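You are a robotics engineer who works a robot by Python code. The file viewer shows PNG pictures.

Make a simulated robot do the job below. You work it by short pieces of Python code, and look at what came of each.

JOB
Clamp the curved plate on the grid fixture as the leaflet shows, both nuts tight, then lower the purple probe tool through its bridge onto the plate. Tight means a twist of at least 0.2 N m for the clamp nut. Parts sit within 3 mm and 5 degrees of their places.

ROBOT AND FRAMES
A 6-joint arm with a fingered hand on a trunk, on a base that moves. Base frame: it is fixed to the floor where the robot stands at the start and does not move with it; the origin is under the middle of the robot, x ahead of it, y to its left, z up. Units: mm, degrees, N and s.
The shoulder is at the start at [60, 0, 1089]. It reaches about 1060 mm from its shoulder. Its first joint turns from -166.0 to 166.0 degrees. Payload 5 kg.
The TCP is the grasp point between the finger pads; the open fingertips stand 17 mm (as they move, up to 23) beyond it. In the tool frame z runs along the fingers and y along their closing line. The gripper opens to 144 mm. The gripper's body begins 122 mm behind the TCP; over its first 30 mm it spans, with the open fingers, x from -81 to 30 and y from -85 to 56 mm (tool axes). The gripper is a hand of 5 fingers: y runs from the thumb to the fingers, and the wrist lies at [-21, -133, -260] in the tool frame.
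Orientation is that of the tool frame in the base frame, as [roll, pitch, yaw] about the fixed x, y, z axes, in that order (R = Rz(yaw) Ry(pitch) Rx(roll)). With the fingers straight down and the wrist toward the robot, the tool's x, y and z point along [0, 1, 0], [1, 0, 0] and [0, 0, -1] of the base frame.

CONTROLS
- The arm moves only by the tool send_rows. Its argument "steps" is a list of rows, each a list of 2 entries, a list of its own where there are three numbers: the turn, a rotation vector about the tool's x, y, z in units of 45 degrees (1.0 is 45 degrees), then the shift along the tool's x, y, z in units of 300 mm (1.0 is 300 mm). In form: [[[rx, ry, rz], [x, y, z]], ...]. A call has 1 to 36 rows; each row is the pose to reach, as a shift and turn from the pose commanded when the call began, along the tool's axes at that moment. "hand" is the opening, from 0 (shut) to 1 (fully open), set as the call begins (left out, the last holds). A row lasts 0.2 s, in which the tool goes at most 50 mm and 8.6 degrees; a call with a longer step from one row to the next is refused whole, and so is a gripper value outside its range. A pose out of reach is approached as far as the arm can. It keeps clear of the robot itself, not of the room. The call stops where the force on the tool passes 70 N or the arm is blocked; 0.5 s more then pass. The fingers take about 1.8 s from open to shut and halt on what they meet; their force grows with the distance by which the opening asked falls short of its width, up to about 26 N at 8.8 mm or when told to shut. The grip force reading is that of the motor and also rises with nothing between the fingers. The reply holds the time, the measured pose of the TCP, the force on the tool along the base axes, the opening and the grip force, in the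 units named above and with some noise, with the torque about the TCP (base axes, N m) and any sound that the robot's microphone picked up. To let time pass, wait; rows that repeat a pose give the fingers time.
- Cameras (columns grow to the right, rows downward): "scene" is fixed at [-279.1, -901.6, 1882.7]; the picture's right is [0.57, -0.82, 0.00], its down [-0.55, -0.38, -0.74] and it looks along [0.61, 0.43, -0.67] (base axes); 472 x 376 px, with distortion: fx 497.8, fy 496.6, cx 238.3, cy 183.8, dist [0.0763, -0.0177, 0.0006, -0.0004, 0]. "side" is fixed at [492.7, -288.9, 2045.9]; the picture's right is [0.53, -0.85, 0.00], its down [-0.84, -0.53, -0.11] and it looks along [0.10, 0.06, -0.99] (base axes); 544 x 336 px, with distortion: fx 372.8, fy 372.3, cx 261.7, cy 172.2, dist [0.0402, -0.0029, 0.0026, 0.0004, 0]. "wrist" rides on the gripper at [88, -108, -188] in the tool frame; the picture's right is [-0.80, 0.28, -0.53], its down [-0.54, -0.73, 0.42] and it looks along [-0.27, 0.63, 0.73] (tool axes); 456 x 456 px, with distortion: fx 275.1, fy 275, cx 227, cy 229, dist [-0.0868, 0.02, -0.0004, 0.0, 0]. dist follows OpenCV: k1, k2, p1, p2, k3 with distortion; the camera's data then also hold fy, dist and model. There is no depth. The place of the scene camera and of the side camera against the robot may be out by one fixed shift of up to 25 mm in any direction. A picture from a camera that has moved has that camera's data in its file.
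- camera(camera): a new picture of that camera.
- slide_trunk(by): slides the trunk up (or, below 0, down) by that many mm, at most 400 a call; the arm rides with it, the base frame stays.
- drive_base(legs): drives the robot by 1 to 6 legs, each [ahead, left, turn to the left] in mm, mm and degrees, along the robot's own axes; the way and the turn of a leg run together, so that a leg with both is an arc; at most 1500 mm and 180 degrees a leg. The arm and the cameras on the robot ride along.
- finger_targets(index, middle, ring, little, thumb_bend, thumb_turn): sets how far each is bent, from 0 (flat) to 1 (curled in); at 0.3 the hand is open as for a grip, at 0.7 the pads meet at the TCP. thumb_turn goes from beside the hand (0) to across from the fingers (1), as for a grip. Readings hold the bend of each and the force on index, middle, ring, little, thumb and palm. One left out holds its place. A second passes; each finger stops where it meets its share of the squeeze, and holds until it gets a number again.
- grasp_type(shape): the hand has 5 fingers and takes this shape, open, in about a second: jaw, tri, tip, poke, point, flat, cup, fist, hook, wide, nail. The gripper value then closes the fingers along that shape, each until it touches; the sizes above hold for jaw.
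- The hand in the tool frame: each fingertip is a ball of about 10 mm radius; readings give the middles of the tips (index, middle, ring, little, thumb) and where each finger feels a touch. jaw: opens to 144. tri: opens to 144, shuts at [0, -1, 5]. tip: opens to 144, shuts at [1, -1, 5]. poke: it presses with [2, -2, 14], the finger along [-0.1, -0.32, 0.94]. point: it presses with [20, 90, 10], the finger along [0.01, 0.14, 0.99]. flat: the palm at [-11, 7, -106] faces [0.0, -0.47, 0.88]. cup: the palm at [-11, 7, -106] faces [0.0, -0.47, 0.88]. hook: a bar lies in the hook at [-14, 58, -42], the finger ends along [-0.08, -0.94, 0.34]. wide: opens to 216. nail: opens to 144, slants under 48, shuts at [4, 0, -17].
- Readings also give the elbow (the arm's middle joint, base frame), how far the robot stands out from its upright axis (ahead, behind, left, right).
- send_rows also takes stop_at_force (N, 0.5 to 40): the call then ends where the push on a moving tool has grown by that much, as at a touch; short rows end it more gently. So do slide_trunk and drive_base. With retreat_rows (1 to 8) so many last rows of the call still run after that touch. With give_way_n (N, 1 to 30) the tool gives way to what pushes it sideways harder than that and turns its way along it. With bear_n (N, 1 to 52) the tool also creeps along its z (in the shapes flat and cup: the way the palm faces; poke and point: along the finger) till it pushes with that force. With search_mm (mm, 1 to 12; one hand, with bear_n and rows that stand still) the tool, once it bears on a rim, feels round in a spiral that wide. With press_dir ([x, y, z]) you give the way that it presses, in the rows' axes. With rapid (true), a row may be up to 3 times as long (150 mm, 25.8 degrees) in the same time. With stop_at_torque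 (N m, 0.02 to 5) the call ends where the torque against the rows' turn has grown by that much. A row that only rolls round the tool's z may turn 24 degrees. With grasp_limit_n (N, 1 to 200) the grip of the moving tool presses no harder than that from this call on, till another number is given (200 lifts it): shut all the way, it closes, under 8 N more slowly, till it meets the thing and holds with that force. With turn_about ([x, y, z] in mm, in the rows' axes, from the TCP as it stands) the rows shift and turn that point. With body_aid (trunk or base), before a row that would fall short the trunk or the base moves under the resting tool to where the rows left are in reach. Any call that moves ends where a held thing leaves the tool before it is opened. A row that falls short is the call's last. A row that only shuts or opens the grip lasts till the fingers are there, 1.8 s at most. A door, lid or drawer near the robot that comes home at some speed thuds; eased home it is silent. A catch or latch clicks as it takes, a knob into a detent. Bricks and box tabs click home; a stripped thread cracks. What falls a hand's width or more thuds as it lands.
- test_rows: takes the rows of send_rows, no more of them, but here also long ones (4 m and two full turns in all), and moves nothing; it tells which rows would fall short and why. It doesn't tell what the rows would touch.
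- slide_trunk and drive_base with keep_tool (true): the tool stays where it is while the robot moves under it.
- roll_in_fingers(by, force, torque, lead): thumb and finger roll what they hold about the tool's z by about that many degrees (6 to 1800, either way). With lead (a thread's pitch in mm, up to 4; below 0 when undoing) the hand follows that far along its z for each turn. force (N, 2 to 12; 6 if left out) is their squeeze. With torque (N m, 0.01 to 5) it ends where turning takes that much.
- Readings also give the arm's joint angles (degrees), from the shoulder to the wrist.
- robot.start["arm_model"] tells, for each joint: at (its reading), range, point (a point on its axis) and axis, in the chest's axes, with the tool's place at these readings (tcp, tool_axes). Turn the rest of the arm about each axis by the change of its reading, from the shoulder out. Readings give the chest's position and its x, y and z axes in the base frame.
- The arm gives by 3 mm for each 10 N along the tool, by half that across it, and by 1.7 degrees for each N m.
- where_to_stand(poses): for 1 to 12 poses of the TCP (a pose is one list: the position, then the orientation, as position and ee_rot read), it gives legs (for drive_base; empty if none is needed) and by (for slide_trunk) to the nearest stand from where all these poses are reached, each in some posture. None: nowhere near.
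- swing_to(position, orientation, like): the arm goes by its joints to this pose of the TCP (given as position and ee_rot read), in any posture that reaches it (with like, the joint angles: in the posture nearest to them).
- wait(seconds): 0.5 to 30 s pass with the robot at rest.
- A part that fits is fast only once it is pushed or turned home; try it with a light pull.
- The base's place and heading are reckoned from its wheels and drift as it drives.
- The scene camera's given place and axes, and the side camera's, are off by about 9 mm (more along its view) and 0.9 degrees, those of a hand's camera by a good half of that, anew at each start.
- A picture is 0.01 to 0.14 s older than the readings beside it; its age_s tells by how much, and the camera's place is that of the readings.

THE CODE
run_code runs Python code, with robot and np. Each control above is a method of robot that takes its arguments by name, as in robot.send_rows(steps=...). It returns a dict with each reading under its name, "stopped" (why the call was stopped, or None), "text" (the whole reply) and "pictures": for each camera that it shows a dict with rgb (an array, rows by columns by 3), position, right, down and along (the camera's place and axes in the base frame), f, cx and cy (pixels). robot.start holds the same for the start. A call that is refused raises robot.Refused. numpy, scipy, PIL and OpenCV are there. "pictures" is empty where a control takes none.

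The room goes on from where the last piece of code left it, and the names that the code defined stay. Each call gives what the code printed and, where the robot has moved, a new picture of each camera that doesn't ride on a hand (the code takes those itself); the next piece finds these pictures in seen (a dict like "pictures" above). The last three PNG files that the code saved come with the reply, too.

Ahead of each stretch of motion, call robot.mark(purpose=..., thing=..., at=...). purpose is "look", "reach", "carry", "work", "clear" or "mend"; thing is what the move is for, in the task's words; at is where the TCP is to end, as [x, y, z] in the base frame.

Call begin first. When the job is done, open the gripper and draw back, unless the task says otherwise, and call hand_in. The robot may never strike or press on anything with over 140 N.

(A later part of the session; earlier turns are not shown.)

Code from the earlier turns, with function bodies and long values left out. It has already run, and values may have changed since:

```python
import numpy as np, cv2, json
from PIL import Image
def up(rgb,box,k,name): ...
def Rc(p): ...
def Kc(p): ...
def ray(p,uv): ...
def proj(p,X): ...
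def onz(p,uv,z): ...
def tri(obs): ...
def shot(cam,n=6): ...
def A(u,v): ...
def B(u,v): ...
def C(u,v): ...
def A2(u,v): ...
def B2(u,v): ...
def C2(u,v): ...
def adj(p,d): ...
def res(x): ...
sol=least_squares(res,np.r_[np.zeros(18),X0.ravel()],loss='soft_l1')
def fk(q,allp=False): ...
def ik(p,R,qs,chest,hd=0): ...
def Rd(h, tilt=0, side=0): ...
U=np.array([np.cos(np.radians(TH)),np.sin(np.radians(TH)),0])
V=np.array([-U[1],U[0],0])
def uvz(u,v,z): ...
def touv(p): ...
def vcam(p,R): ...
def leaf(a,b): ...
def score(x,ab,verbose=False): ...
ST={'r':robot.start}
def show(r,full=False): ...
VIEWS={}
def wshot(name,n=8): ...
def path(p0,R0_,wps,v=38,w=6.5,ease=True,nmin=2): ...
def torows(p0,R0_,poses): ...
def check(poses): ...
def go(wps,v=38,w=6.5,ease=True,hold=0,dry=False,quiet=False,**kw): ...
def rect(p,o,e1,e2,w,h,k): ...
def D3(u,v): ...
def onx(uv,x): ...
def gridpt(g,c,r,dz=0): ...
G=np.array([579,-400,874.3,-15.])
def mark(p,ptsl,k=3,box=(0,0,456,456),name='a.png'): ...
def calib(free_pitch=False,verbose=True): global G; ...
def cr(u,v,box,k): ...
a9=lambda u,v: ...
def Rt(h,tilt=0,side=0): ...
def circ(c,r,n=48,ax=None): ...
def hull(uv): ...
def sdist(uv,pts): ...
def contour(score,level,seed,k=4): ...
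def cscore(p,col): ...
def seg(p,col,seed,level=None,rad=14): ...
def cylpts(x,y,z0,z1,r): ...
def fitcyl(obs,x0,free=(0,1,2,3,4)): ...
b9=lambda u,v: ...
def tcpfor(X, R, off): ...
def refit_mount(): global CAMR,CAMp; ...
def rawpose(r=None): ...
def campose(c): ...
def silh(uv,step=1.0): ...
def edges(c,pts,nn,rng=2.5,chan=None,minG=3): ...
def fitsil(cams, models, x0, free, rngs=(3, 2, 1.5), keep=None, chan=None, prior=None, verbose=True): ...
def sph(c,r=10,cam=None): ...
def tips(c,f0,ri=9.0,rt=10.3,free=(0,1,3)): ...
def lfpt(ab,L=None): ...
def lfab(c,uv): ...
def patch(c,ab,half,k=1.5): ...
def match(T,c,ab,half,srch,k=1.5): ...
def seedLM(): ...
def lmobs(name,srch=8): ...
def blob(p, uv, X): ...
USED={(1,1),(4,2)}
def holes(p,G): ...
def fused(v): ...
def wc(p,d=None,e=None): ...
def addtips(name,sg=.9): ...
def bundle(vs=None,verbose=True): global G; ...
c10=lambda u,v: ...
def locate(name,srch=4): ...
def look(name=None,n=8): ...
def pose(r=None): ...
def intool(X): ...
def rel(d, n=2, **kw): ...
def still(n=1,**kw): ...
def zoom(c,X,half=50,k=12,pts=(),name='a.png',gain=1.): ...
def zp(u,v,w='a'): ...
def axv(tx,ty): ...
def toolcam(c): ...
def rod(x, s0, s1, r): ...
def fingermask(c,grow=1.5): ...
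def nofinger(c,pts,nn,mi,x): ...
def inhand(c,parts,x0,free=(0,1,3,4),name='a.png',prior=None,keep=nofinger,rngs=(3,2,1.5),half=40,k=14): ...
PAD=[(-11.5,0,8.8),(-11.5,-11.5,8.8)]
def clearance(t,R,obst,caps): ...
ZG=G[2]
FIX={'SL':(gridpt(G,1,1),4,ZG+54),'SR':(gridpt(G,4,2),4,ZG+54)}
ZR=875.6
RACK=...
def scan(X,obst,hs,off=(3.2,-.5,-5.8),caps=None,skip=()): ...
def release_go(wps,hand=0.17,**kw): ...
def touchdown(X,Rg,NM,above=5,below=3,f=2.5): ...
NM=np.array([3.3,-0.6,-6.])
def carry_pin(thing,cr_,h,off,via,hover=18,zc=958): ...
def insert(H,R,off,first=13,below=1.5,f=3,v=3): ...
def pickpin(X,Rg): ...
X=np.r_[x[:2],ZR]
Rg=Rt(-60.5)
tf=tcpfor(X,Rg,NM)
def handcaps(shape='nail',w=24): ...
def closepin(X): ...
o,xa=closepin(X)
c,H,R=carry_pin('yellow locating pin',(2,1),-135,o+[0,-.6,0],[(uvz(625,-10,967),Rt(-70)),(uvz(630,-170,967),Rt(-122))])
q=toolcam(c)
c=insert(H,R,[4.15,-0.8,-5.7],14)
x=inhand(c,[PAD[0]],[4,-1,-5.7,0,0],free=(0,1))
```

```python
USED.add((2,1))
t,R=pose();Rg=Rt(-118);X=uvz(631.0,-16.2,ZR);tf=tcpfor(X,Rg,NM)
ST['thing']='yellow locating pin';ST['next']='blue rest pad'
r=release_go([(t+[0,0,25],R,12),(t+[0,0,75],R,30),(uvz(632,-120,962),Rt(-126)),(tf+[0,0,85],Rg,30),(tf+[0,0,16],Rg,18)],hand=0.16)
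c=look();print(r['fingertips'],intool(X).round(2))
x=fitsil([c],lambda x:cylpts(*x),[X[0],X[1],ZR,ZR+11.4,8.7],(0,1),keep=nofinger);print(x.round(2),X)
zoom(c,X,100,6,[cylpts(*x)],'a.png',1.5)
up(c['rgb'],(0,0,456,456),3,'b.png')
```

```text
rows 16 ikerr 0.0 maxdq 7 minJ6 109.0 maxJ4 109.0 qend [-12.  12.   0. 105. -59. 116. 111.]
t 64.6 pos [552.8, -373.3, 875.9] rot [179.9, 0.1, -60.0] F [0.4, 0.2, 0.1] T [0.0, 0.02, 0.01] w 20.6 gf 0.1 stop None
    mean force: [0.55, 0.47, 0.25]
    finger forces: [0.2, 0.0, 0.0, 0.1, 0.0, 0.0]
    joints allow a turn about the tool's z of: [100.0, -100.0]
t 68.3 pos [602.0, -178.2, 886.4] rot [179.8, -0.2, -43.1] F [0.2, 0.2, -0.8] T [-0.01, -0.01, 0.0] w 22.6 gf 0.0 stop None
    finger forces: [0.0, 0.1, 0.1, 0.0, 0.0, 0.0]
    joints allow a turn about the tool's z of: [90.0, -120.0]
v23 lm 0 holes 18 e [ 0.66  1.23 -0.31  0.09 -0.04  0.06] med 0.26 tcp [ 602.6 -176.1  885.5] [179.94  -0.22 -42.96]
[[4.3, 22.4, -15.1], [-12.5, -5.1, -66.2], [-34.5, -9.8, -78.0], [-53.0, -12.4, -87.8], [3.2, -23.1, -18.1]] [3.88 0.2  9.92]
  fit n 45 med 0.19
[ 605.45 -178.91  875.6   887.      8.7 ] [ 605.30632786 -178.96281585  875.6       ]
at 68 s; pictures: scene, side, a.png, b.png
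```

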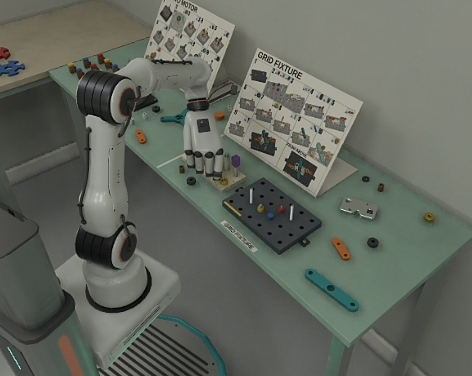

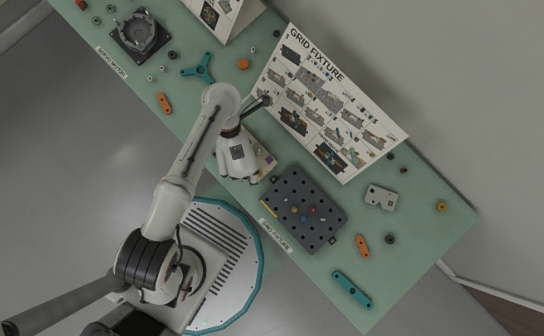

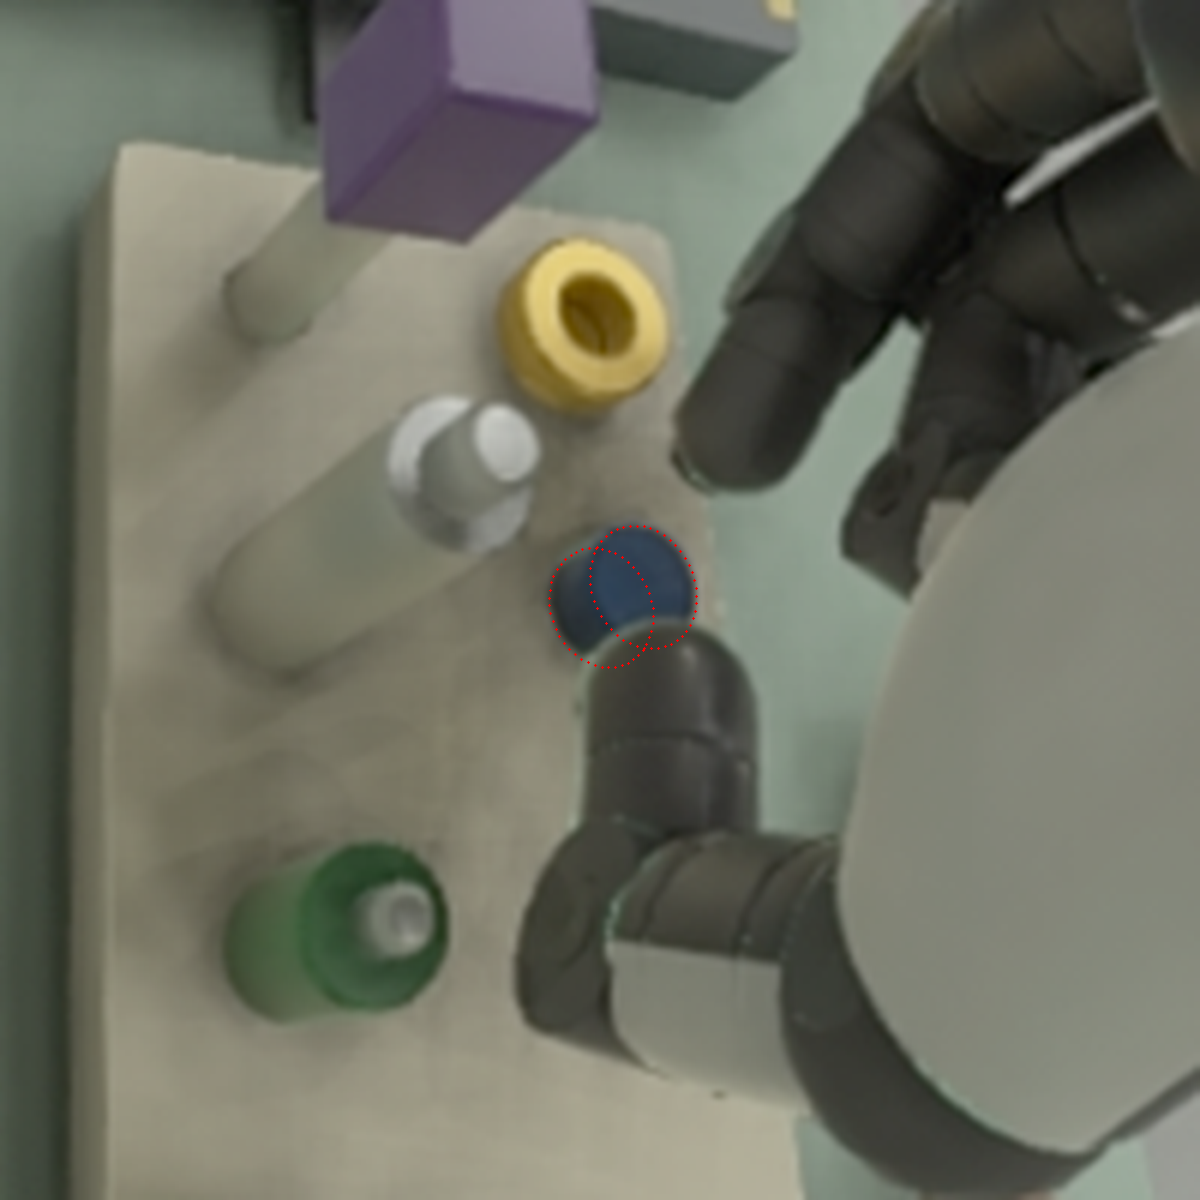

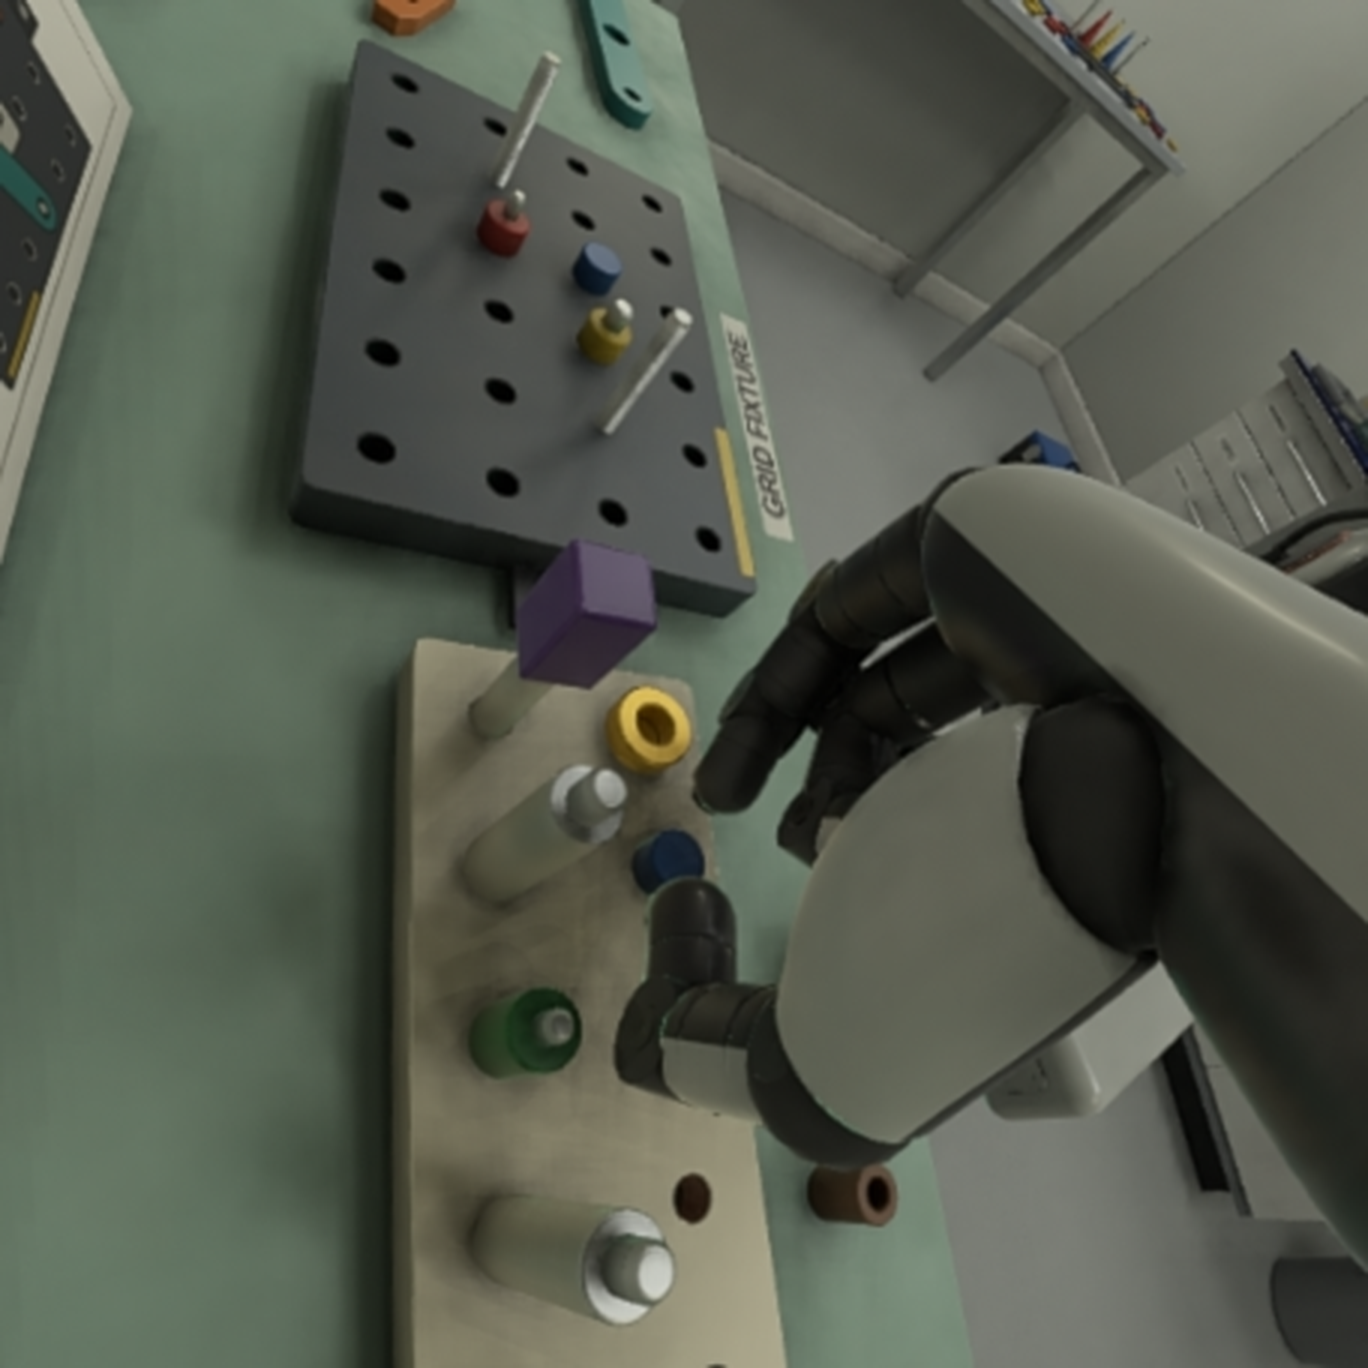

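```python
for cr_ in((3,2),(3,1),(2,1)):
    H=gridpt(G,*cr_);y=fitsil([c],lambda x:cylpts(*x),[H[0],H[1],ZG,ZG+11.4,8.7],(2,3,4));print(cr_,(y[2:4]-G[2]).round(2),y[4].round(2))
X=np.r_[x[:2],ZR]
r=touchdown(X,Rg,NM,8);c=look();print(intool(X).round(2))
```

```text
fit n 59 med 0.2
(3, 2) [ 0.13 12.17] 8.11
  fit n 66 med 0.16
(3, 1) [ 0.28 12.  ] 8.26
  fit n 58 med 0.12
(2, 1) [-0.05 12.3 ] 8.58
t 69.9 pos [603.3, -178.4, 871.2] rot [179.9, -0.2, -43.0] F [-0.7, 0.6, 0.8] T [0.03, -0.01, 0.0] w 23.5 gf 0.1 stop stopped in row 6: the force on the tool changed by as much as was asked; the commanded pose now lies on the row's line, as far along as the tool got
    finger forces: [0.0, 0.0, 0.0, 0.0, 0.1, 0.0]
    joints allow a turn about the tool's z of: [90.0, -110.0]
    stopped in row 6: the force on the tool changed by as much as was asked; the commanded pose now lies on the row's line, as far along as the tool got
v24 lm 0 holes 18 e [-0.14  0.25  0.11  0.06 -0.06 -0.03] med 0.3 tcp [ 602.7 -177.4  871.1] [-179.98   -0.22  -42.94]
[ 3.11 -0.77 -4.52]
at 70 s; pictures: scene, side
```

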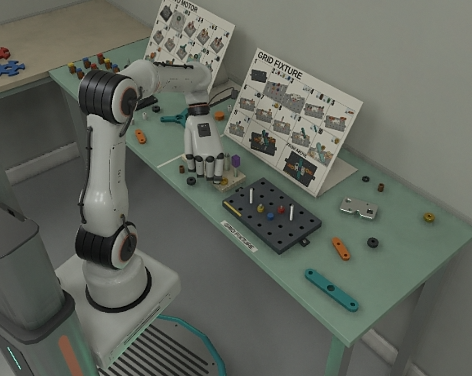

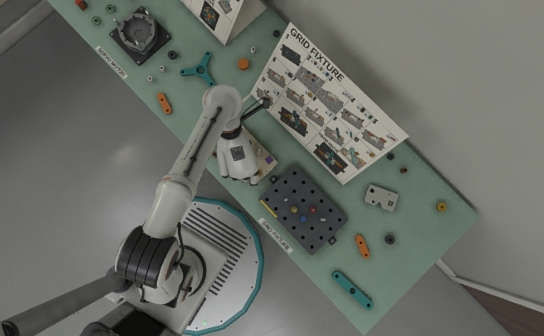

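```python
r=rel([0,0,-1.5],1,hand=0,grasp_limit_n=8)
r=still(1) if min(r['finger forces'][0],r['finger forces'][4])<2 else r
c=look();o=intool(X);print(o.round(2),r['fingertips'])
xa=inhand(c,[PAD[0]],[*o,0,0],free=(0,1),name='b.png')
assert min(r['finger forces'][0],r['finger forces'][4])>2 and 11<r['gripper_width']<17
c,H,R=carry_pin('blue rest pad',(2,2),-119,o+[0,-.6,0],[(uvz(645,-110,972),Rt(-118.5))])
x=inhand(c,[PAD[0]],xa,free=(0,1),name=None)
q=toolcam(c);zoom(q,x[:3]+[0,0,5],60,10,[rod(x,0,11,4.5),rod(x,-11.5,0,8.8),circ(intool(H),5)],'a.png',1.6)
```

```text
t 70.6 pos [601.5, -178.9, 870.7] rot [179.8, -0.3, -43.0] F [-0.5, 0.0, 1.2] T [-0.01, 0.02, -0.01] w 15.9 gf 5.7 stop None
    finger forces: [2.8, 0.0, 0.0, 0.0, 0.7, 0.0]
    touch: [[8.2, 9.2, -8.6], -, -, -, [1.7, -9.8, -16.8]]
    joints allow a turn about the tool's z of: [90.0, -110.0]
t 71.3 pos [601.4, -178.8, 869.7] rot [179.8, -0.2, -43.0] F [-0.1, 0.0, 1.0] T [-0.03, -0.02, -0.02] w 13.9 gf 8.2 stop None
    mean force: [0.05, 0.01, 0.42]
    finger forces: [6.6, 0.0, 0.0, 0.0, 6.0, 0.0]
    touch: [[4.7, 8.0, -16.2], -, -, -, [3.3, -10.3, -17.9]]
    joints allow a turn about the tool's z of: [90.0, -110.0]
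v25 lm 0 holes 19 e [ 0.74  0.47  0.21  0.06 -0.07  0.03] med 0.37 tcp [ 602.5 -177.5  869.5] [179.98  -0.22 -42.97]
[ 3.16 -1.01 -6.07] [[4.3, 14.6, -17.6], [-11.4, -7.1, -76.4], [-34.9, -10.5, -85.9], [-51.6, -10.3, -95.2], [3.1, -19.0, -18.2]]
  fit n 29 med 0.12
  in hand [ 3.16 -0.19 -6.07  0.    0.  ]
rows 17 ikerr 0.0 maxdq 6 minJ6 104.0 maxJ4 106.0 qend [ 12.  10.   0. 106. -63. 104.  97.]
t 75.1 pos [592.2, -386.8, 889.3] rot [-179.8, 0.4, -43.8] F [-0.2, -0.5, -0.8] T [-0.04, -0.01, -0.02] w 14.2 gf 7.6 stop None
    finger forces: [6.1, 0.1, 0.1, 0.0, 6.1, 0.0]
    touch: [[4.7, 8.2, -17.1], -, -, -, [3.2, -10.3, -18.1]]
    joints allow a turn about the tool's z of: [120.0, -90.0]
v26 lm 0 holes 9 e [-0.08 -0.5   0.08 -0.    0.02 -0.05] med 0.38 tcp [ 593.  -386.4  889.5] [-179.84    0.44  -43.91]
[[4.3, 14.6, -17.6], [-12.3, -2.9, -83.5], [-35.8, -5.7, -91.9], [-51.6, -8.5, -100.2], [3.1, -19.0, -18.2]] hole in tool [ 3.14 -2.49 10.02]
  fit n 29 med 0.2
  in hand [ 2.96 -1.08 -6.07  0.    0.  ]
at 75 s; pictures: scene, side, b.png, a.png
```

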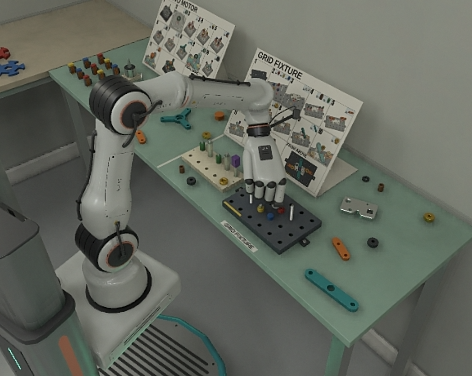

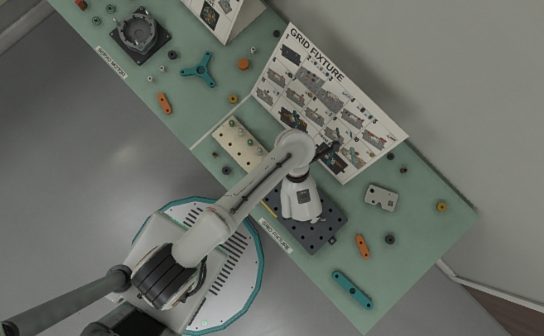

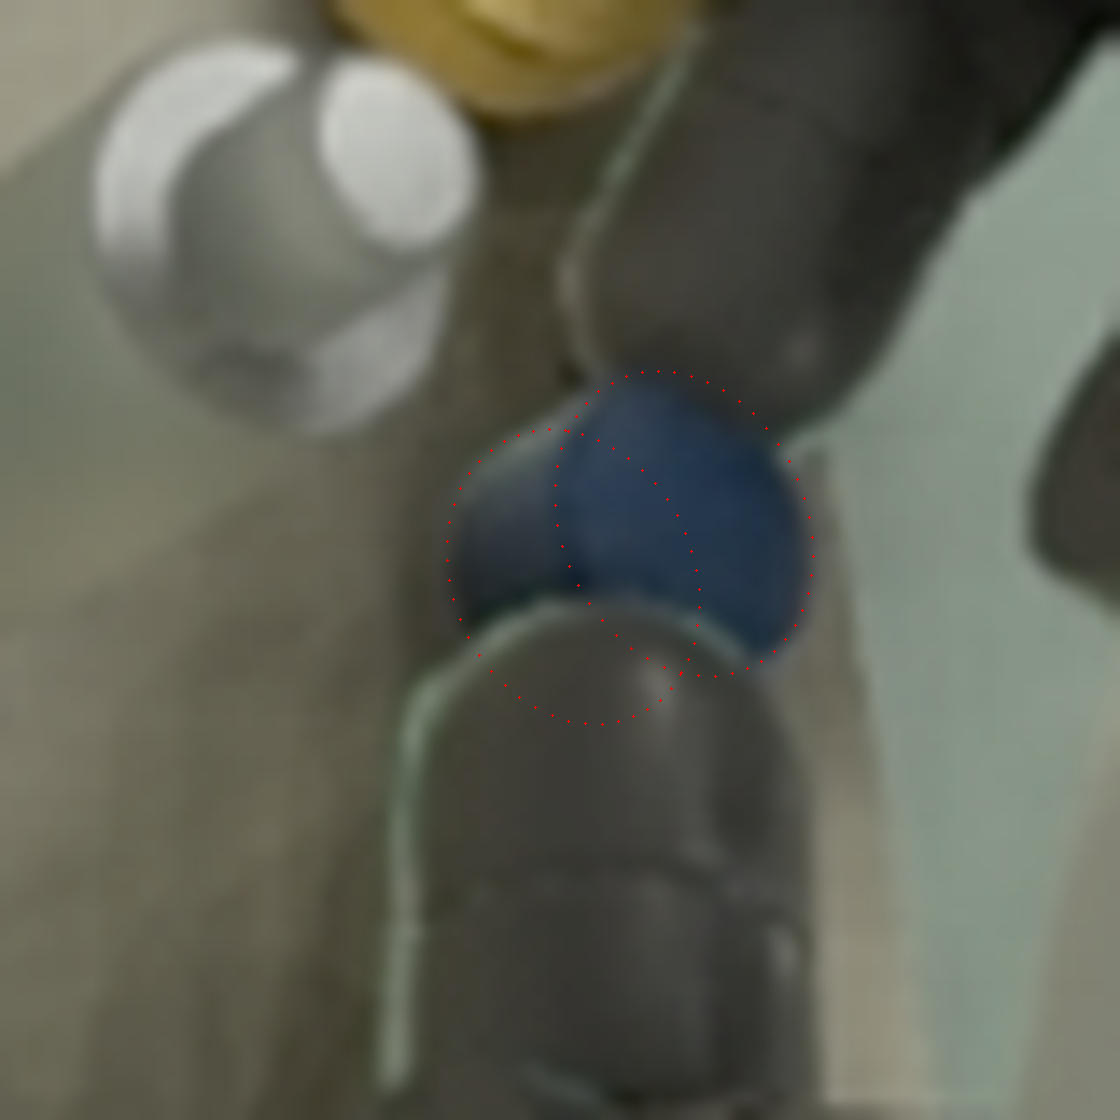

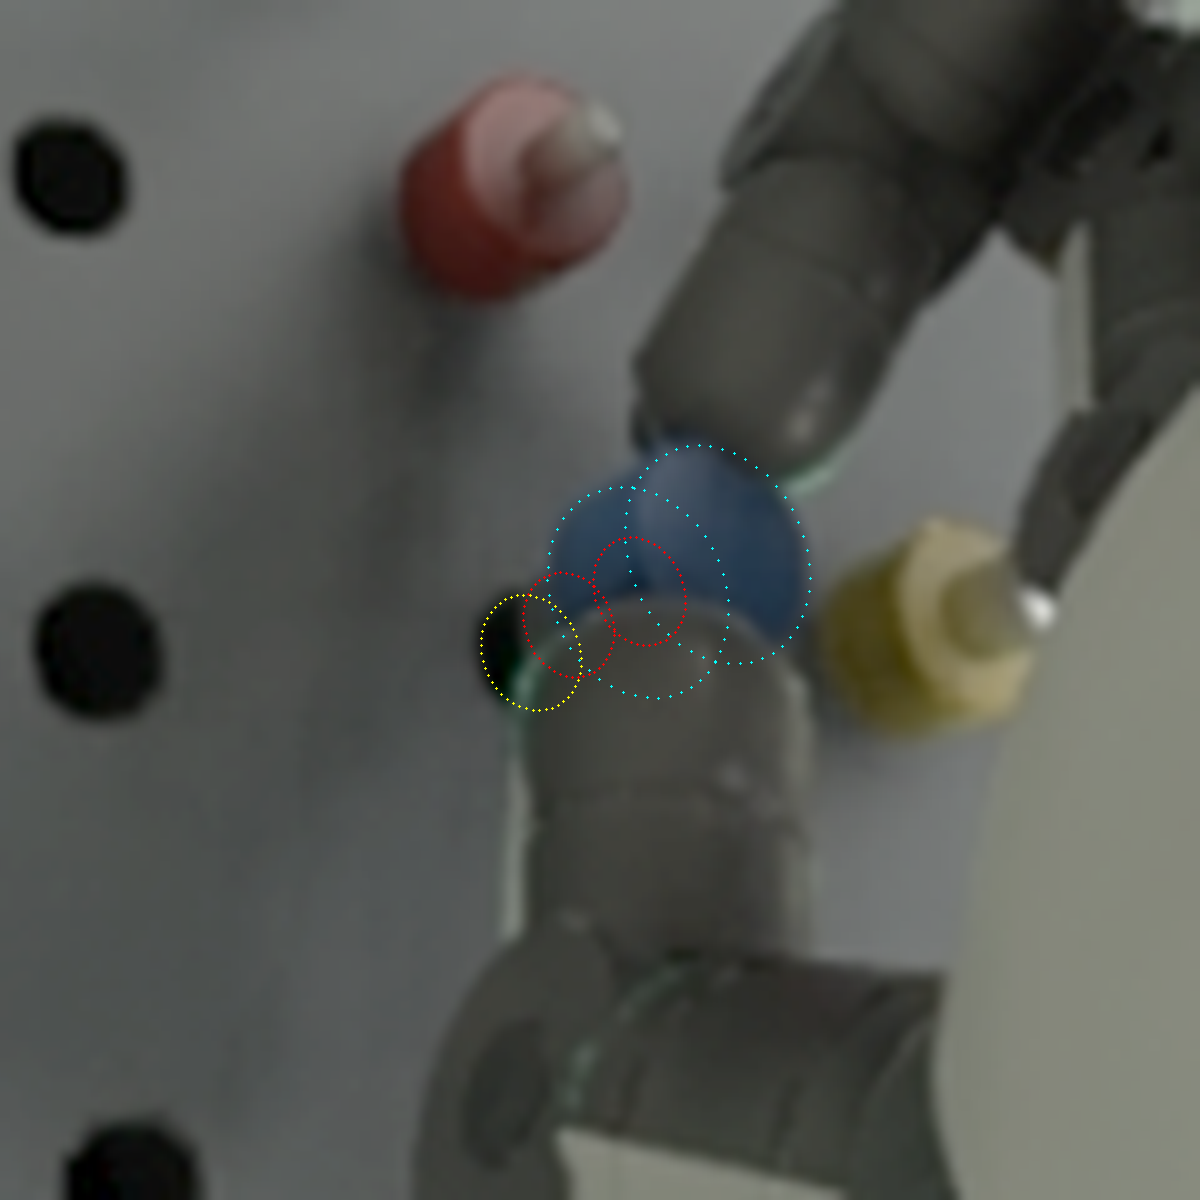

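```python
c=insert(H,R,[2.8,-1.6,-6.0],14,below=-0.5)
x=inhand(c,[PAD[0]],[3,-1,-6,0,0],free=(0,1),name=None)
bundle([n for n in('v1','v2','v3','v4','v5','v8','v9','v11','v14','v16','v21','v23','v24')],verbose=False)
SCb=shot('scene',12);SDb=shot('side',12)
def topview(c,ctr,z,half,k,name=None):
    o=uvz(ctr[0]+half,ctr[1]+half,z);im=rect(c,o,-V,-U,2*half,2*half,k)
    if name: Image.fromarray(im).save(name)
    return im
v2=wc(VIEWS['v2'])
ims=[topview(c_,(868,-380),z,75,4) for c_,z in((adj(SDb,sol.x[6:12]),868.7),(adj(SCb,sol.x[0:6]),868.7),(v2,872))]
Image.fromarray(np.concatenate(ims,1)).save('a.png')
up(SCb['rgb'],(330,185,390,230),20,'b.png')
up(v2['rgb'],(175,275,235,340),18,'c.png')
```

```text
t 76.5 pos [594.3, -386.5, 883.2] rot [-179.9, 0.1, -43.9] F [0.6, 0.4, -0.2] T [0.03, -0.02, 0.0] w 14.2 gf 8.0 stop stopped in row 5: the force on the tool changed by as much as was asked; the commanded pose now lies on the row's line, as far along as the tool got
    finger forces: [6.6, 0.1, 0.0, 0.1, 6.4, 0.0]
    touch: [[5.1, 7.5, -16.9], -, -, -, [3.2, -10.1, -18.3]]
    joints allow a turn about the tool's z of: [110.0, -90.0]
    stopped in row 5: the force on the tool changed by as much as was asked; the commanded pose now lies on the row's line, as far along as the tool got
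v27 lm 2 holes 8 e [-0.21  0.03 -0.47  0.02  0.02 -0.03] med 0.41 tcp [ 594.1 -386.3  883.9] [-1.7993e+02  8.0000e-02 -4.3900e+01]
[[3.9, 14.5, -15.7], [-12.3, -2.9, -83.5], [-35.8, -5.7, -91.9], [-51.6, -8.5, -100.2], [3.1, -18.7, -19.2]] target in tool [ 2.38 -1.65  4.39]
  fit n 27 med 0.24
  in hand [ 2.65 -1.13 -6.    0.    0.  ]
d [ 3.02  0.91 -1.64  0.44 -0.33 -0.03] +- [0.27 0.22 0.5  0.03 0.03 0.06] G [ 572.53 -401.02  879.44  -14.77] +- [0.21 0.2  0.52 0.05] med 0.25
at 77 s; pictures: scene, side, a.png, b.png, c.png
```

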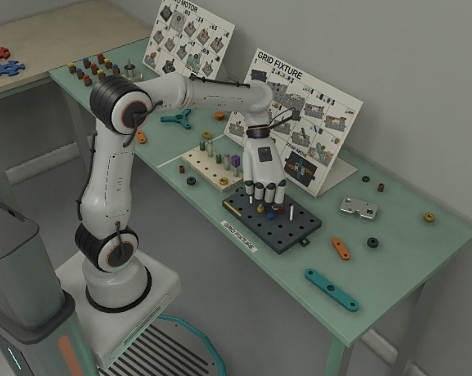

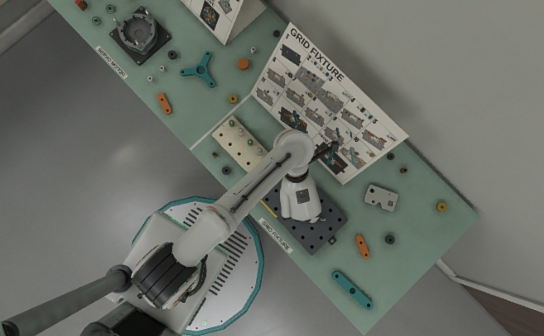

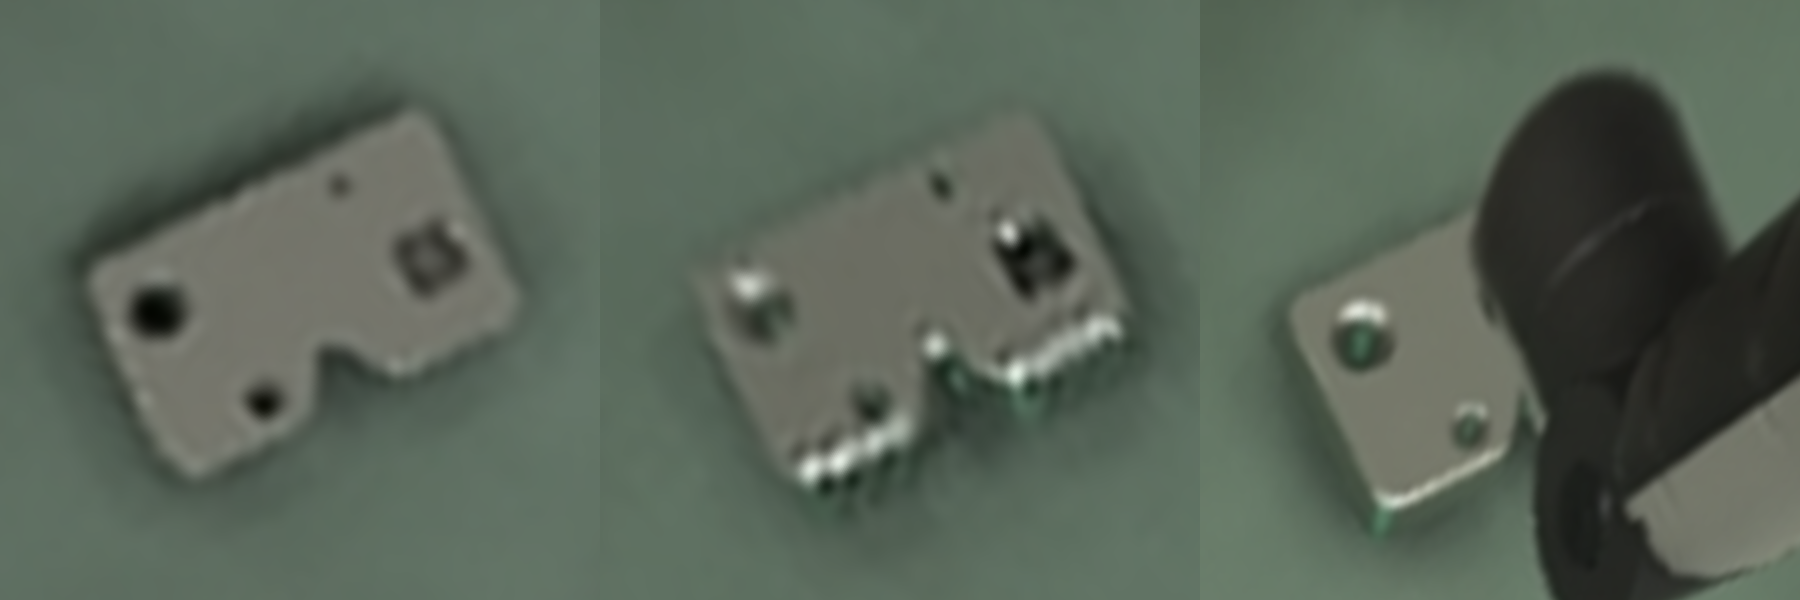

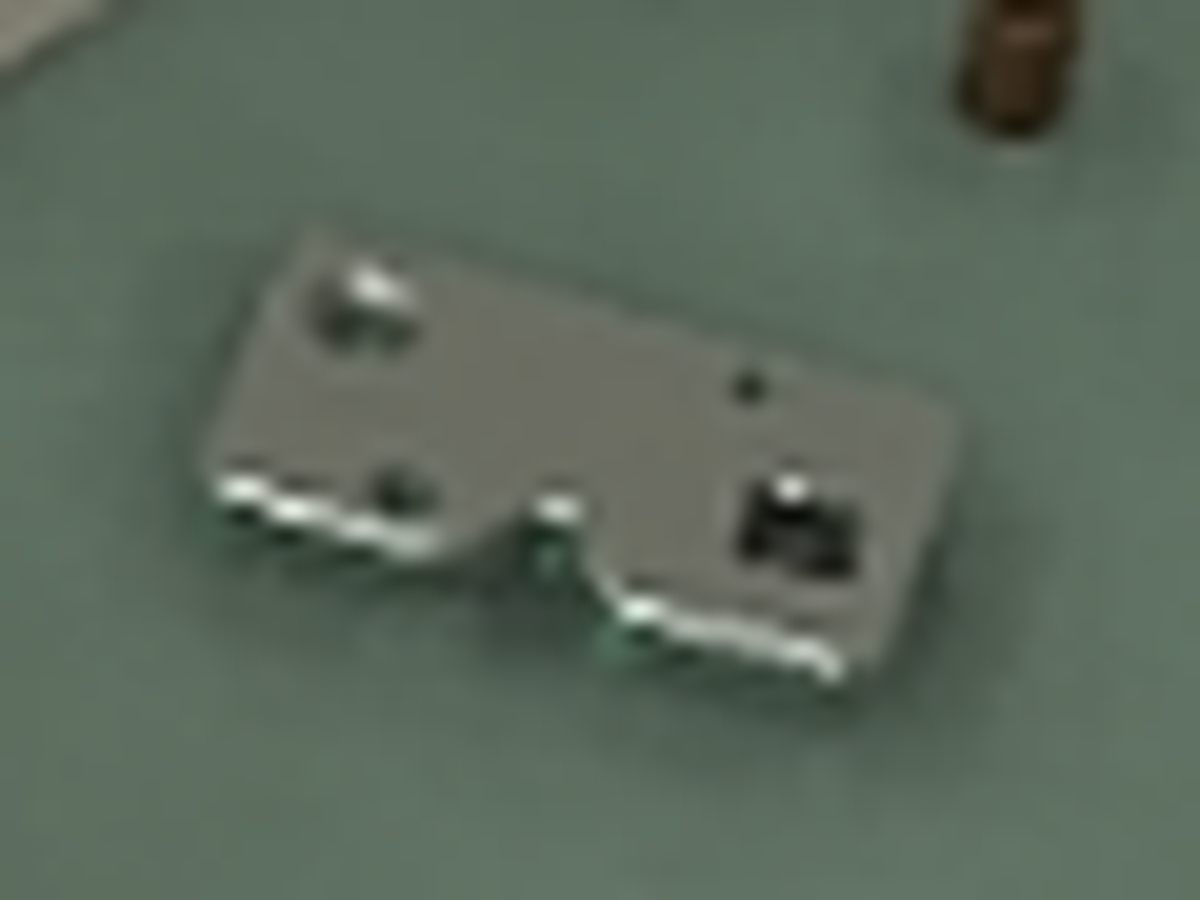

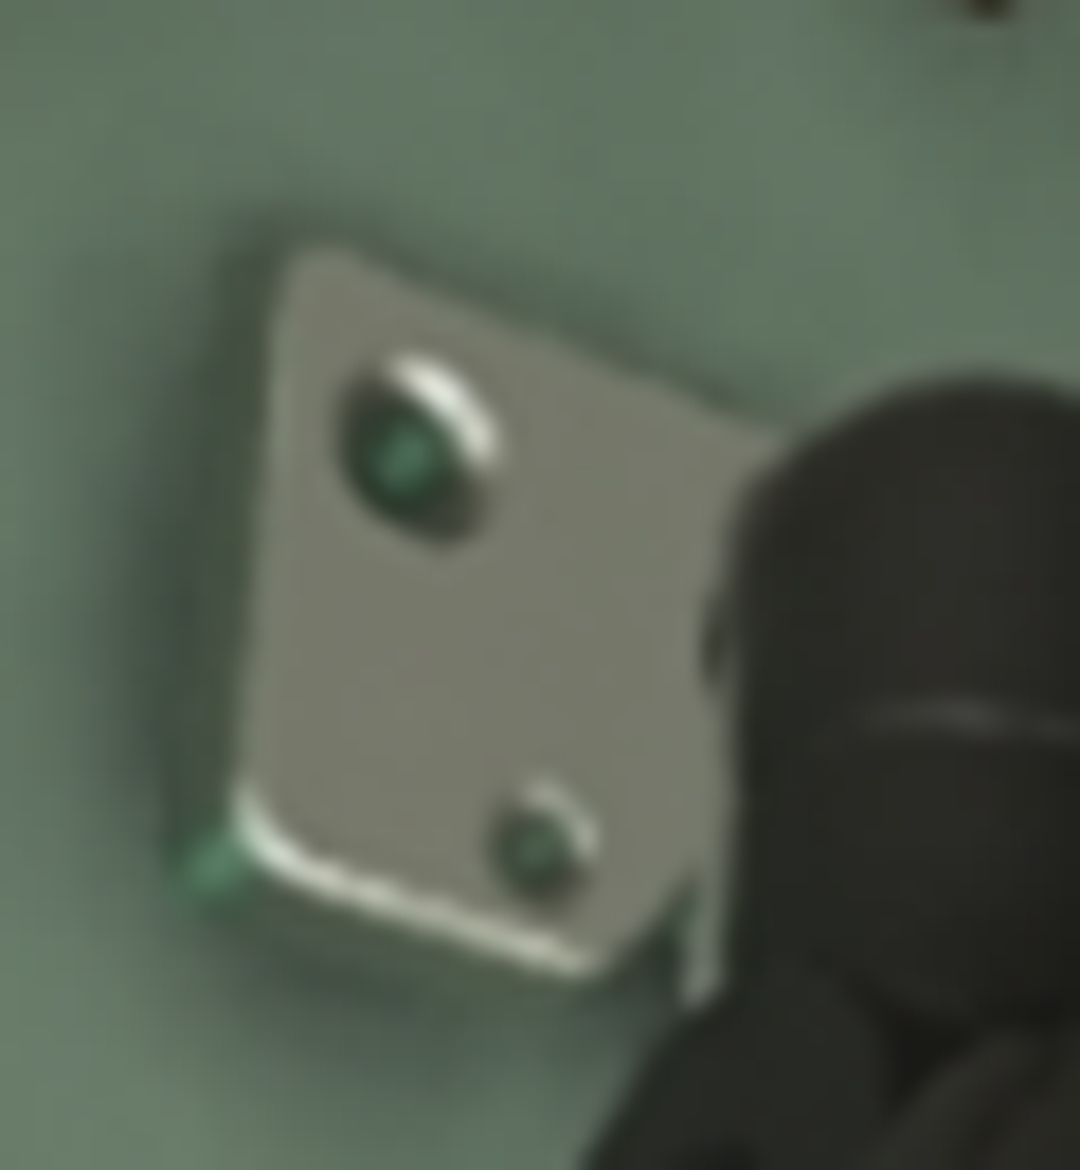

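```python
c=locate('v27');H=gridpt(G,2,2);print(intool(H).round(2))
q=toolcam(c);x=inhand(c,PAD,[3,-1,-6,0,0],name=None)
zoom(q,x[:3]+[0,0,5],30,20,[circ(intool(H),5)],'a.png',2)
zoom(q,x[:3]+[0,0,5],90,7,[],'b.png',1.6)
q=toolcam(wc(VIEWS['v26']));zoom(q,x[:3]+[0,0,5],30,20,[],'c.png',2)
```

```text
v27 lm 2 holes 8 e [-0.27 -0.05 -0.53  0.02  0.02 -0.03] med 0.43 tcp [ 594.  -386.4  883.8] [-1.7993e+02  7.0000e-02 -4.3900e+01]
[ 2.42 -1.72  4.36]
  fit n 47 med 0.17
  in hand [ 2.67 -1.61 -6.   -0.42 -9.61]
at 77 s; pictures: a.png, b.png, c.png
```

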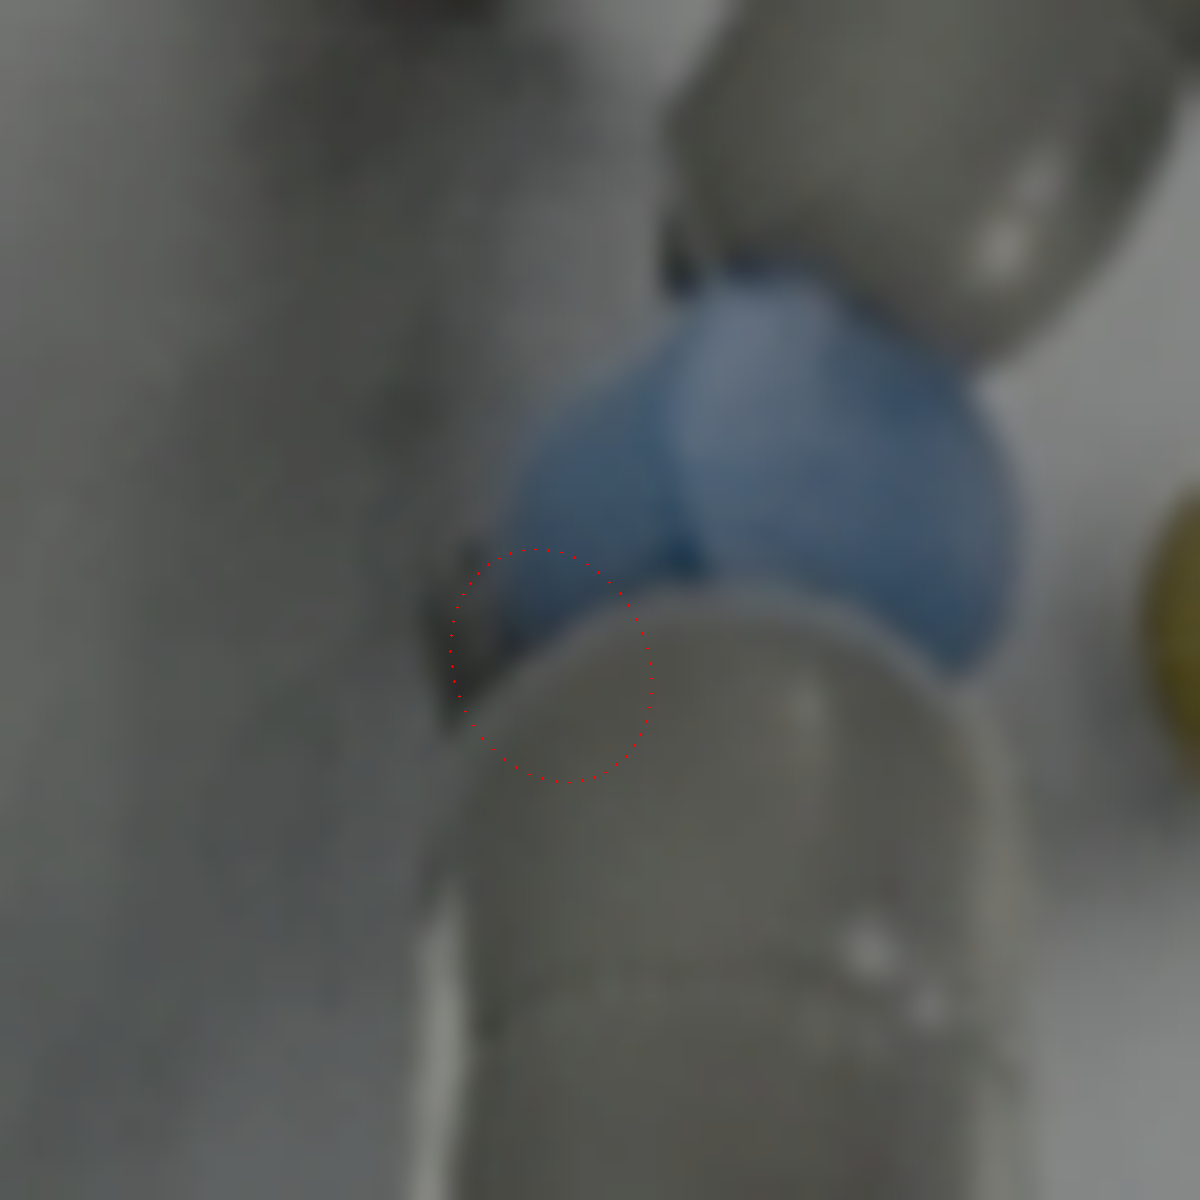

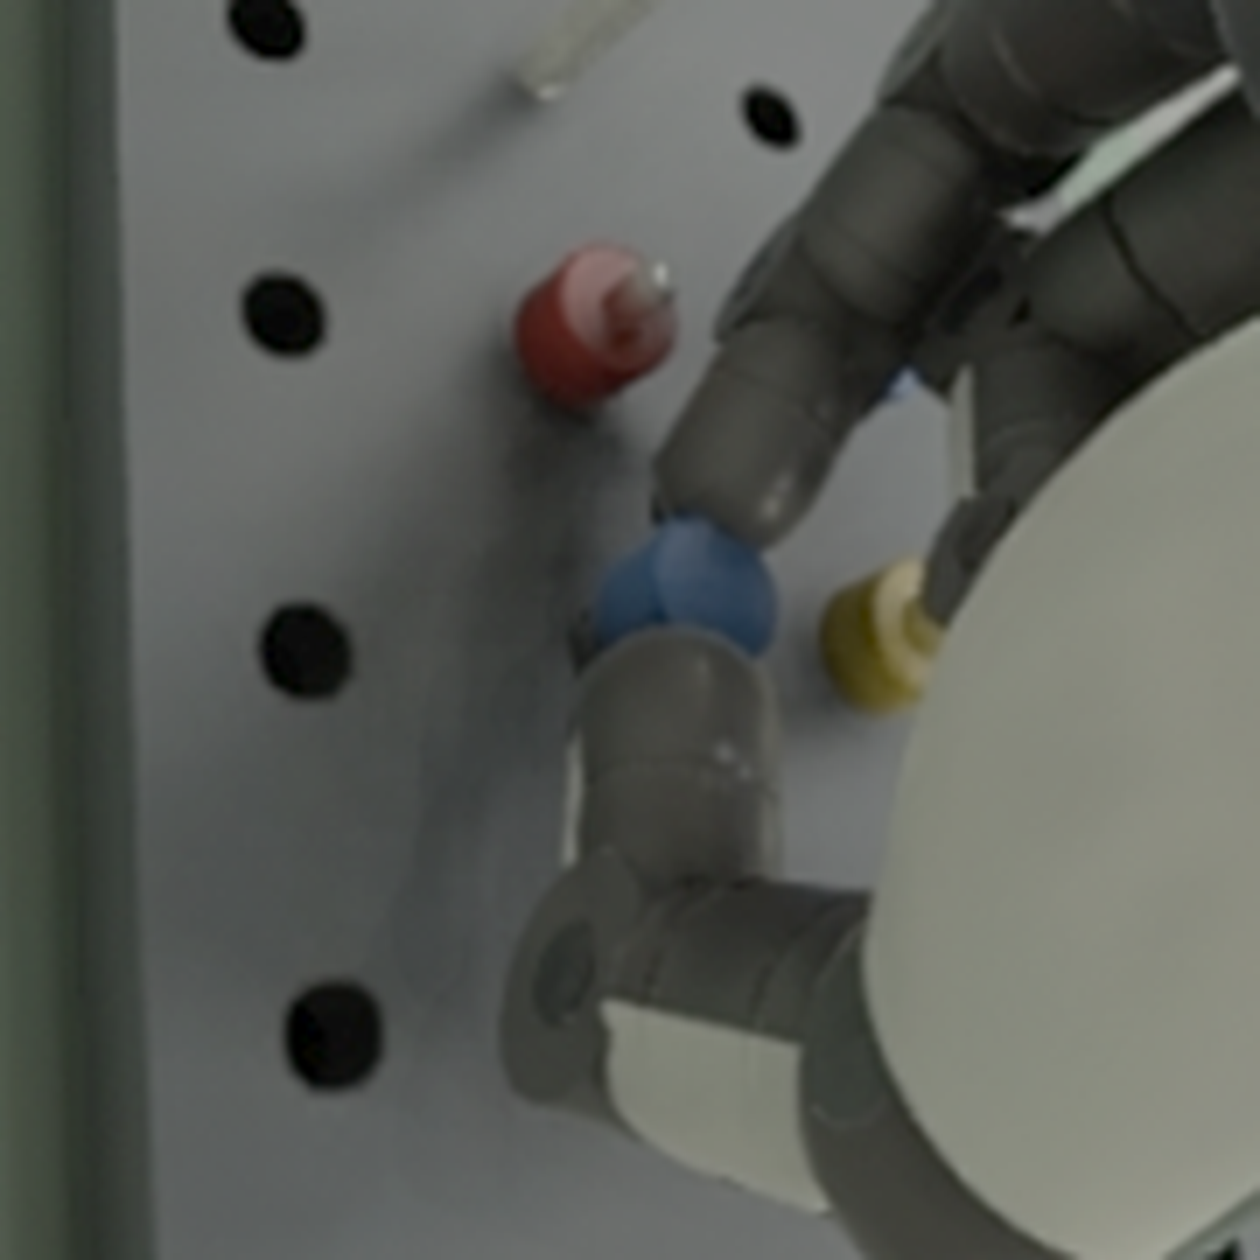

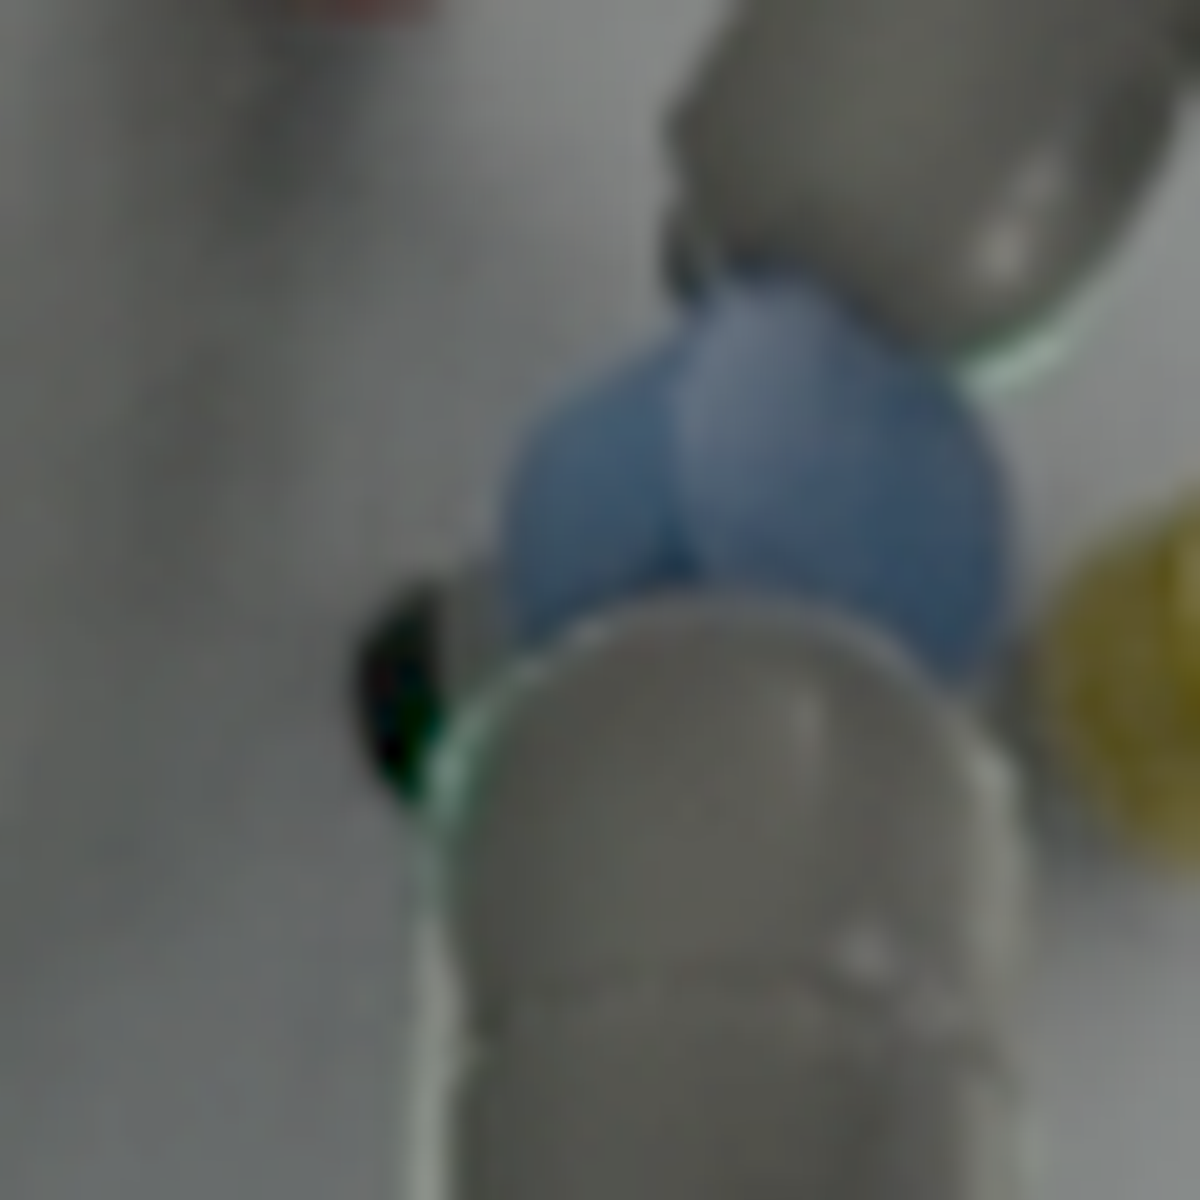

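```python
t,R_=pose()
c=insert(H,R,[2.5,-2.3,-6.0],9,below=-0.5,f=4,v=2.5)
q=toolcam(c);x=inhand(c,PAD,[3,-1,-6,0,0],name=None)
zoom(q,x[:3]+[0,0,5],45,13,[circ(intool(H),5)],'a.png',1.8)
```

```text
t 77.7 pos [592.8, -385.2, 872.7] rot [-179.9, 0.1, -43.9] F [-0.4, -0.5, 0.2] T [0.03, -0.03, 0.0] w 13.5 gf 7.8 stop None
    finger forces: [5.7, 0.0, 0.0, 0.0, 5.7, 0.0]
    touch: [[4.4, 7.0, -16.6], -, -, -, [3.2, -9.9, -18.5]]
    joints allow a turn about the tool's z of: [110.0, -90.0]
v28 lm 0 holes 8 e [-0.19 -0.85  0.67 -0.01  0.01 -0.01] med 0.32 tcp [ 593.  -385.6  874. ] [-1.7992e+02  7.0000e-02 -4.3920e+01]
[[3.5, 14.9, -16.8], [-12.3, -2.9, -83.5], [-35.8, -5.7, -91.9], [-51.6, -8.5, -100.2], [3.8, -19.1, -18.7]] target in tool [ 3.64 -1.95 -5.49]
  fit n 51 med 0.14
  in hand [ 3.98 -0.79 -6.    2.45 -3.36]
at 78 s; pictures: scene, side, a.png
```

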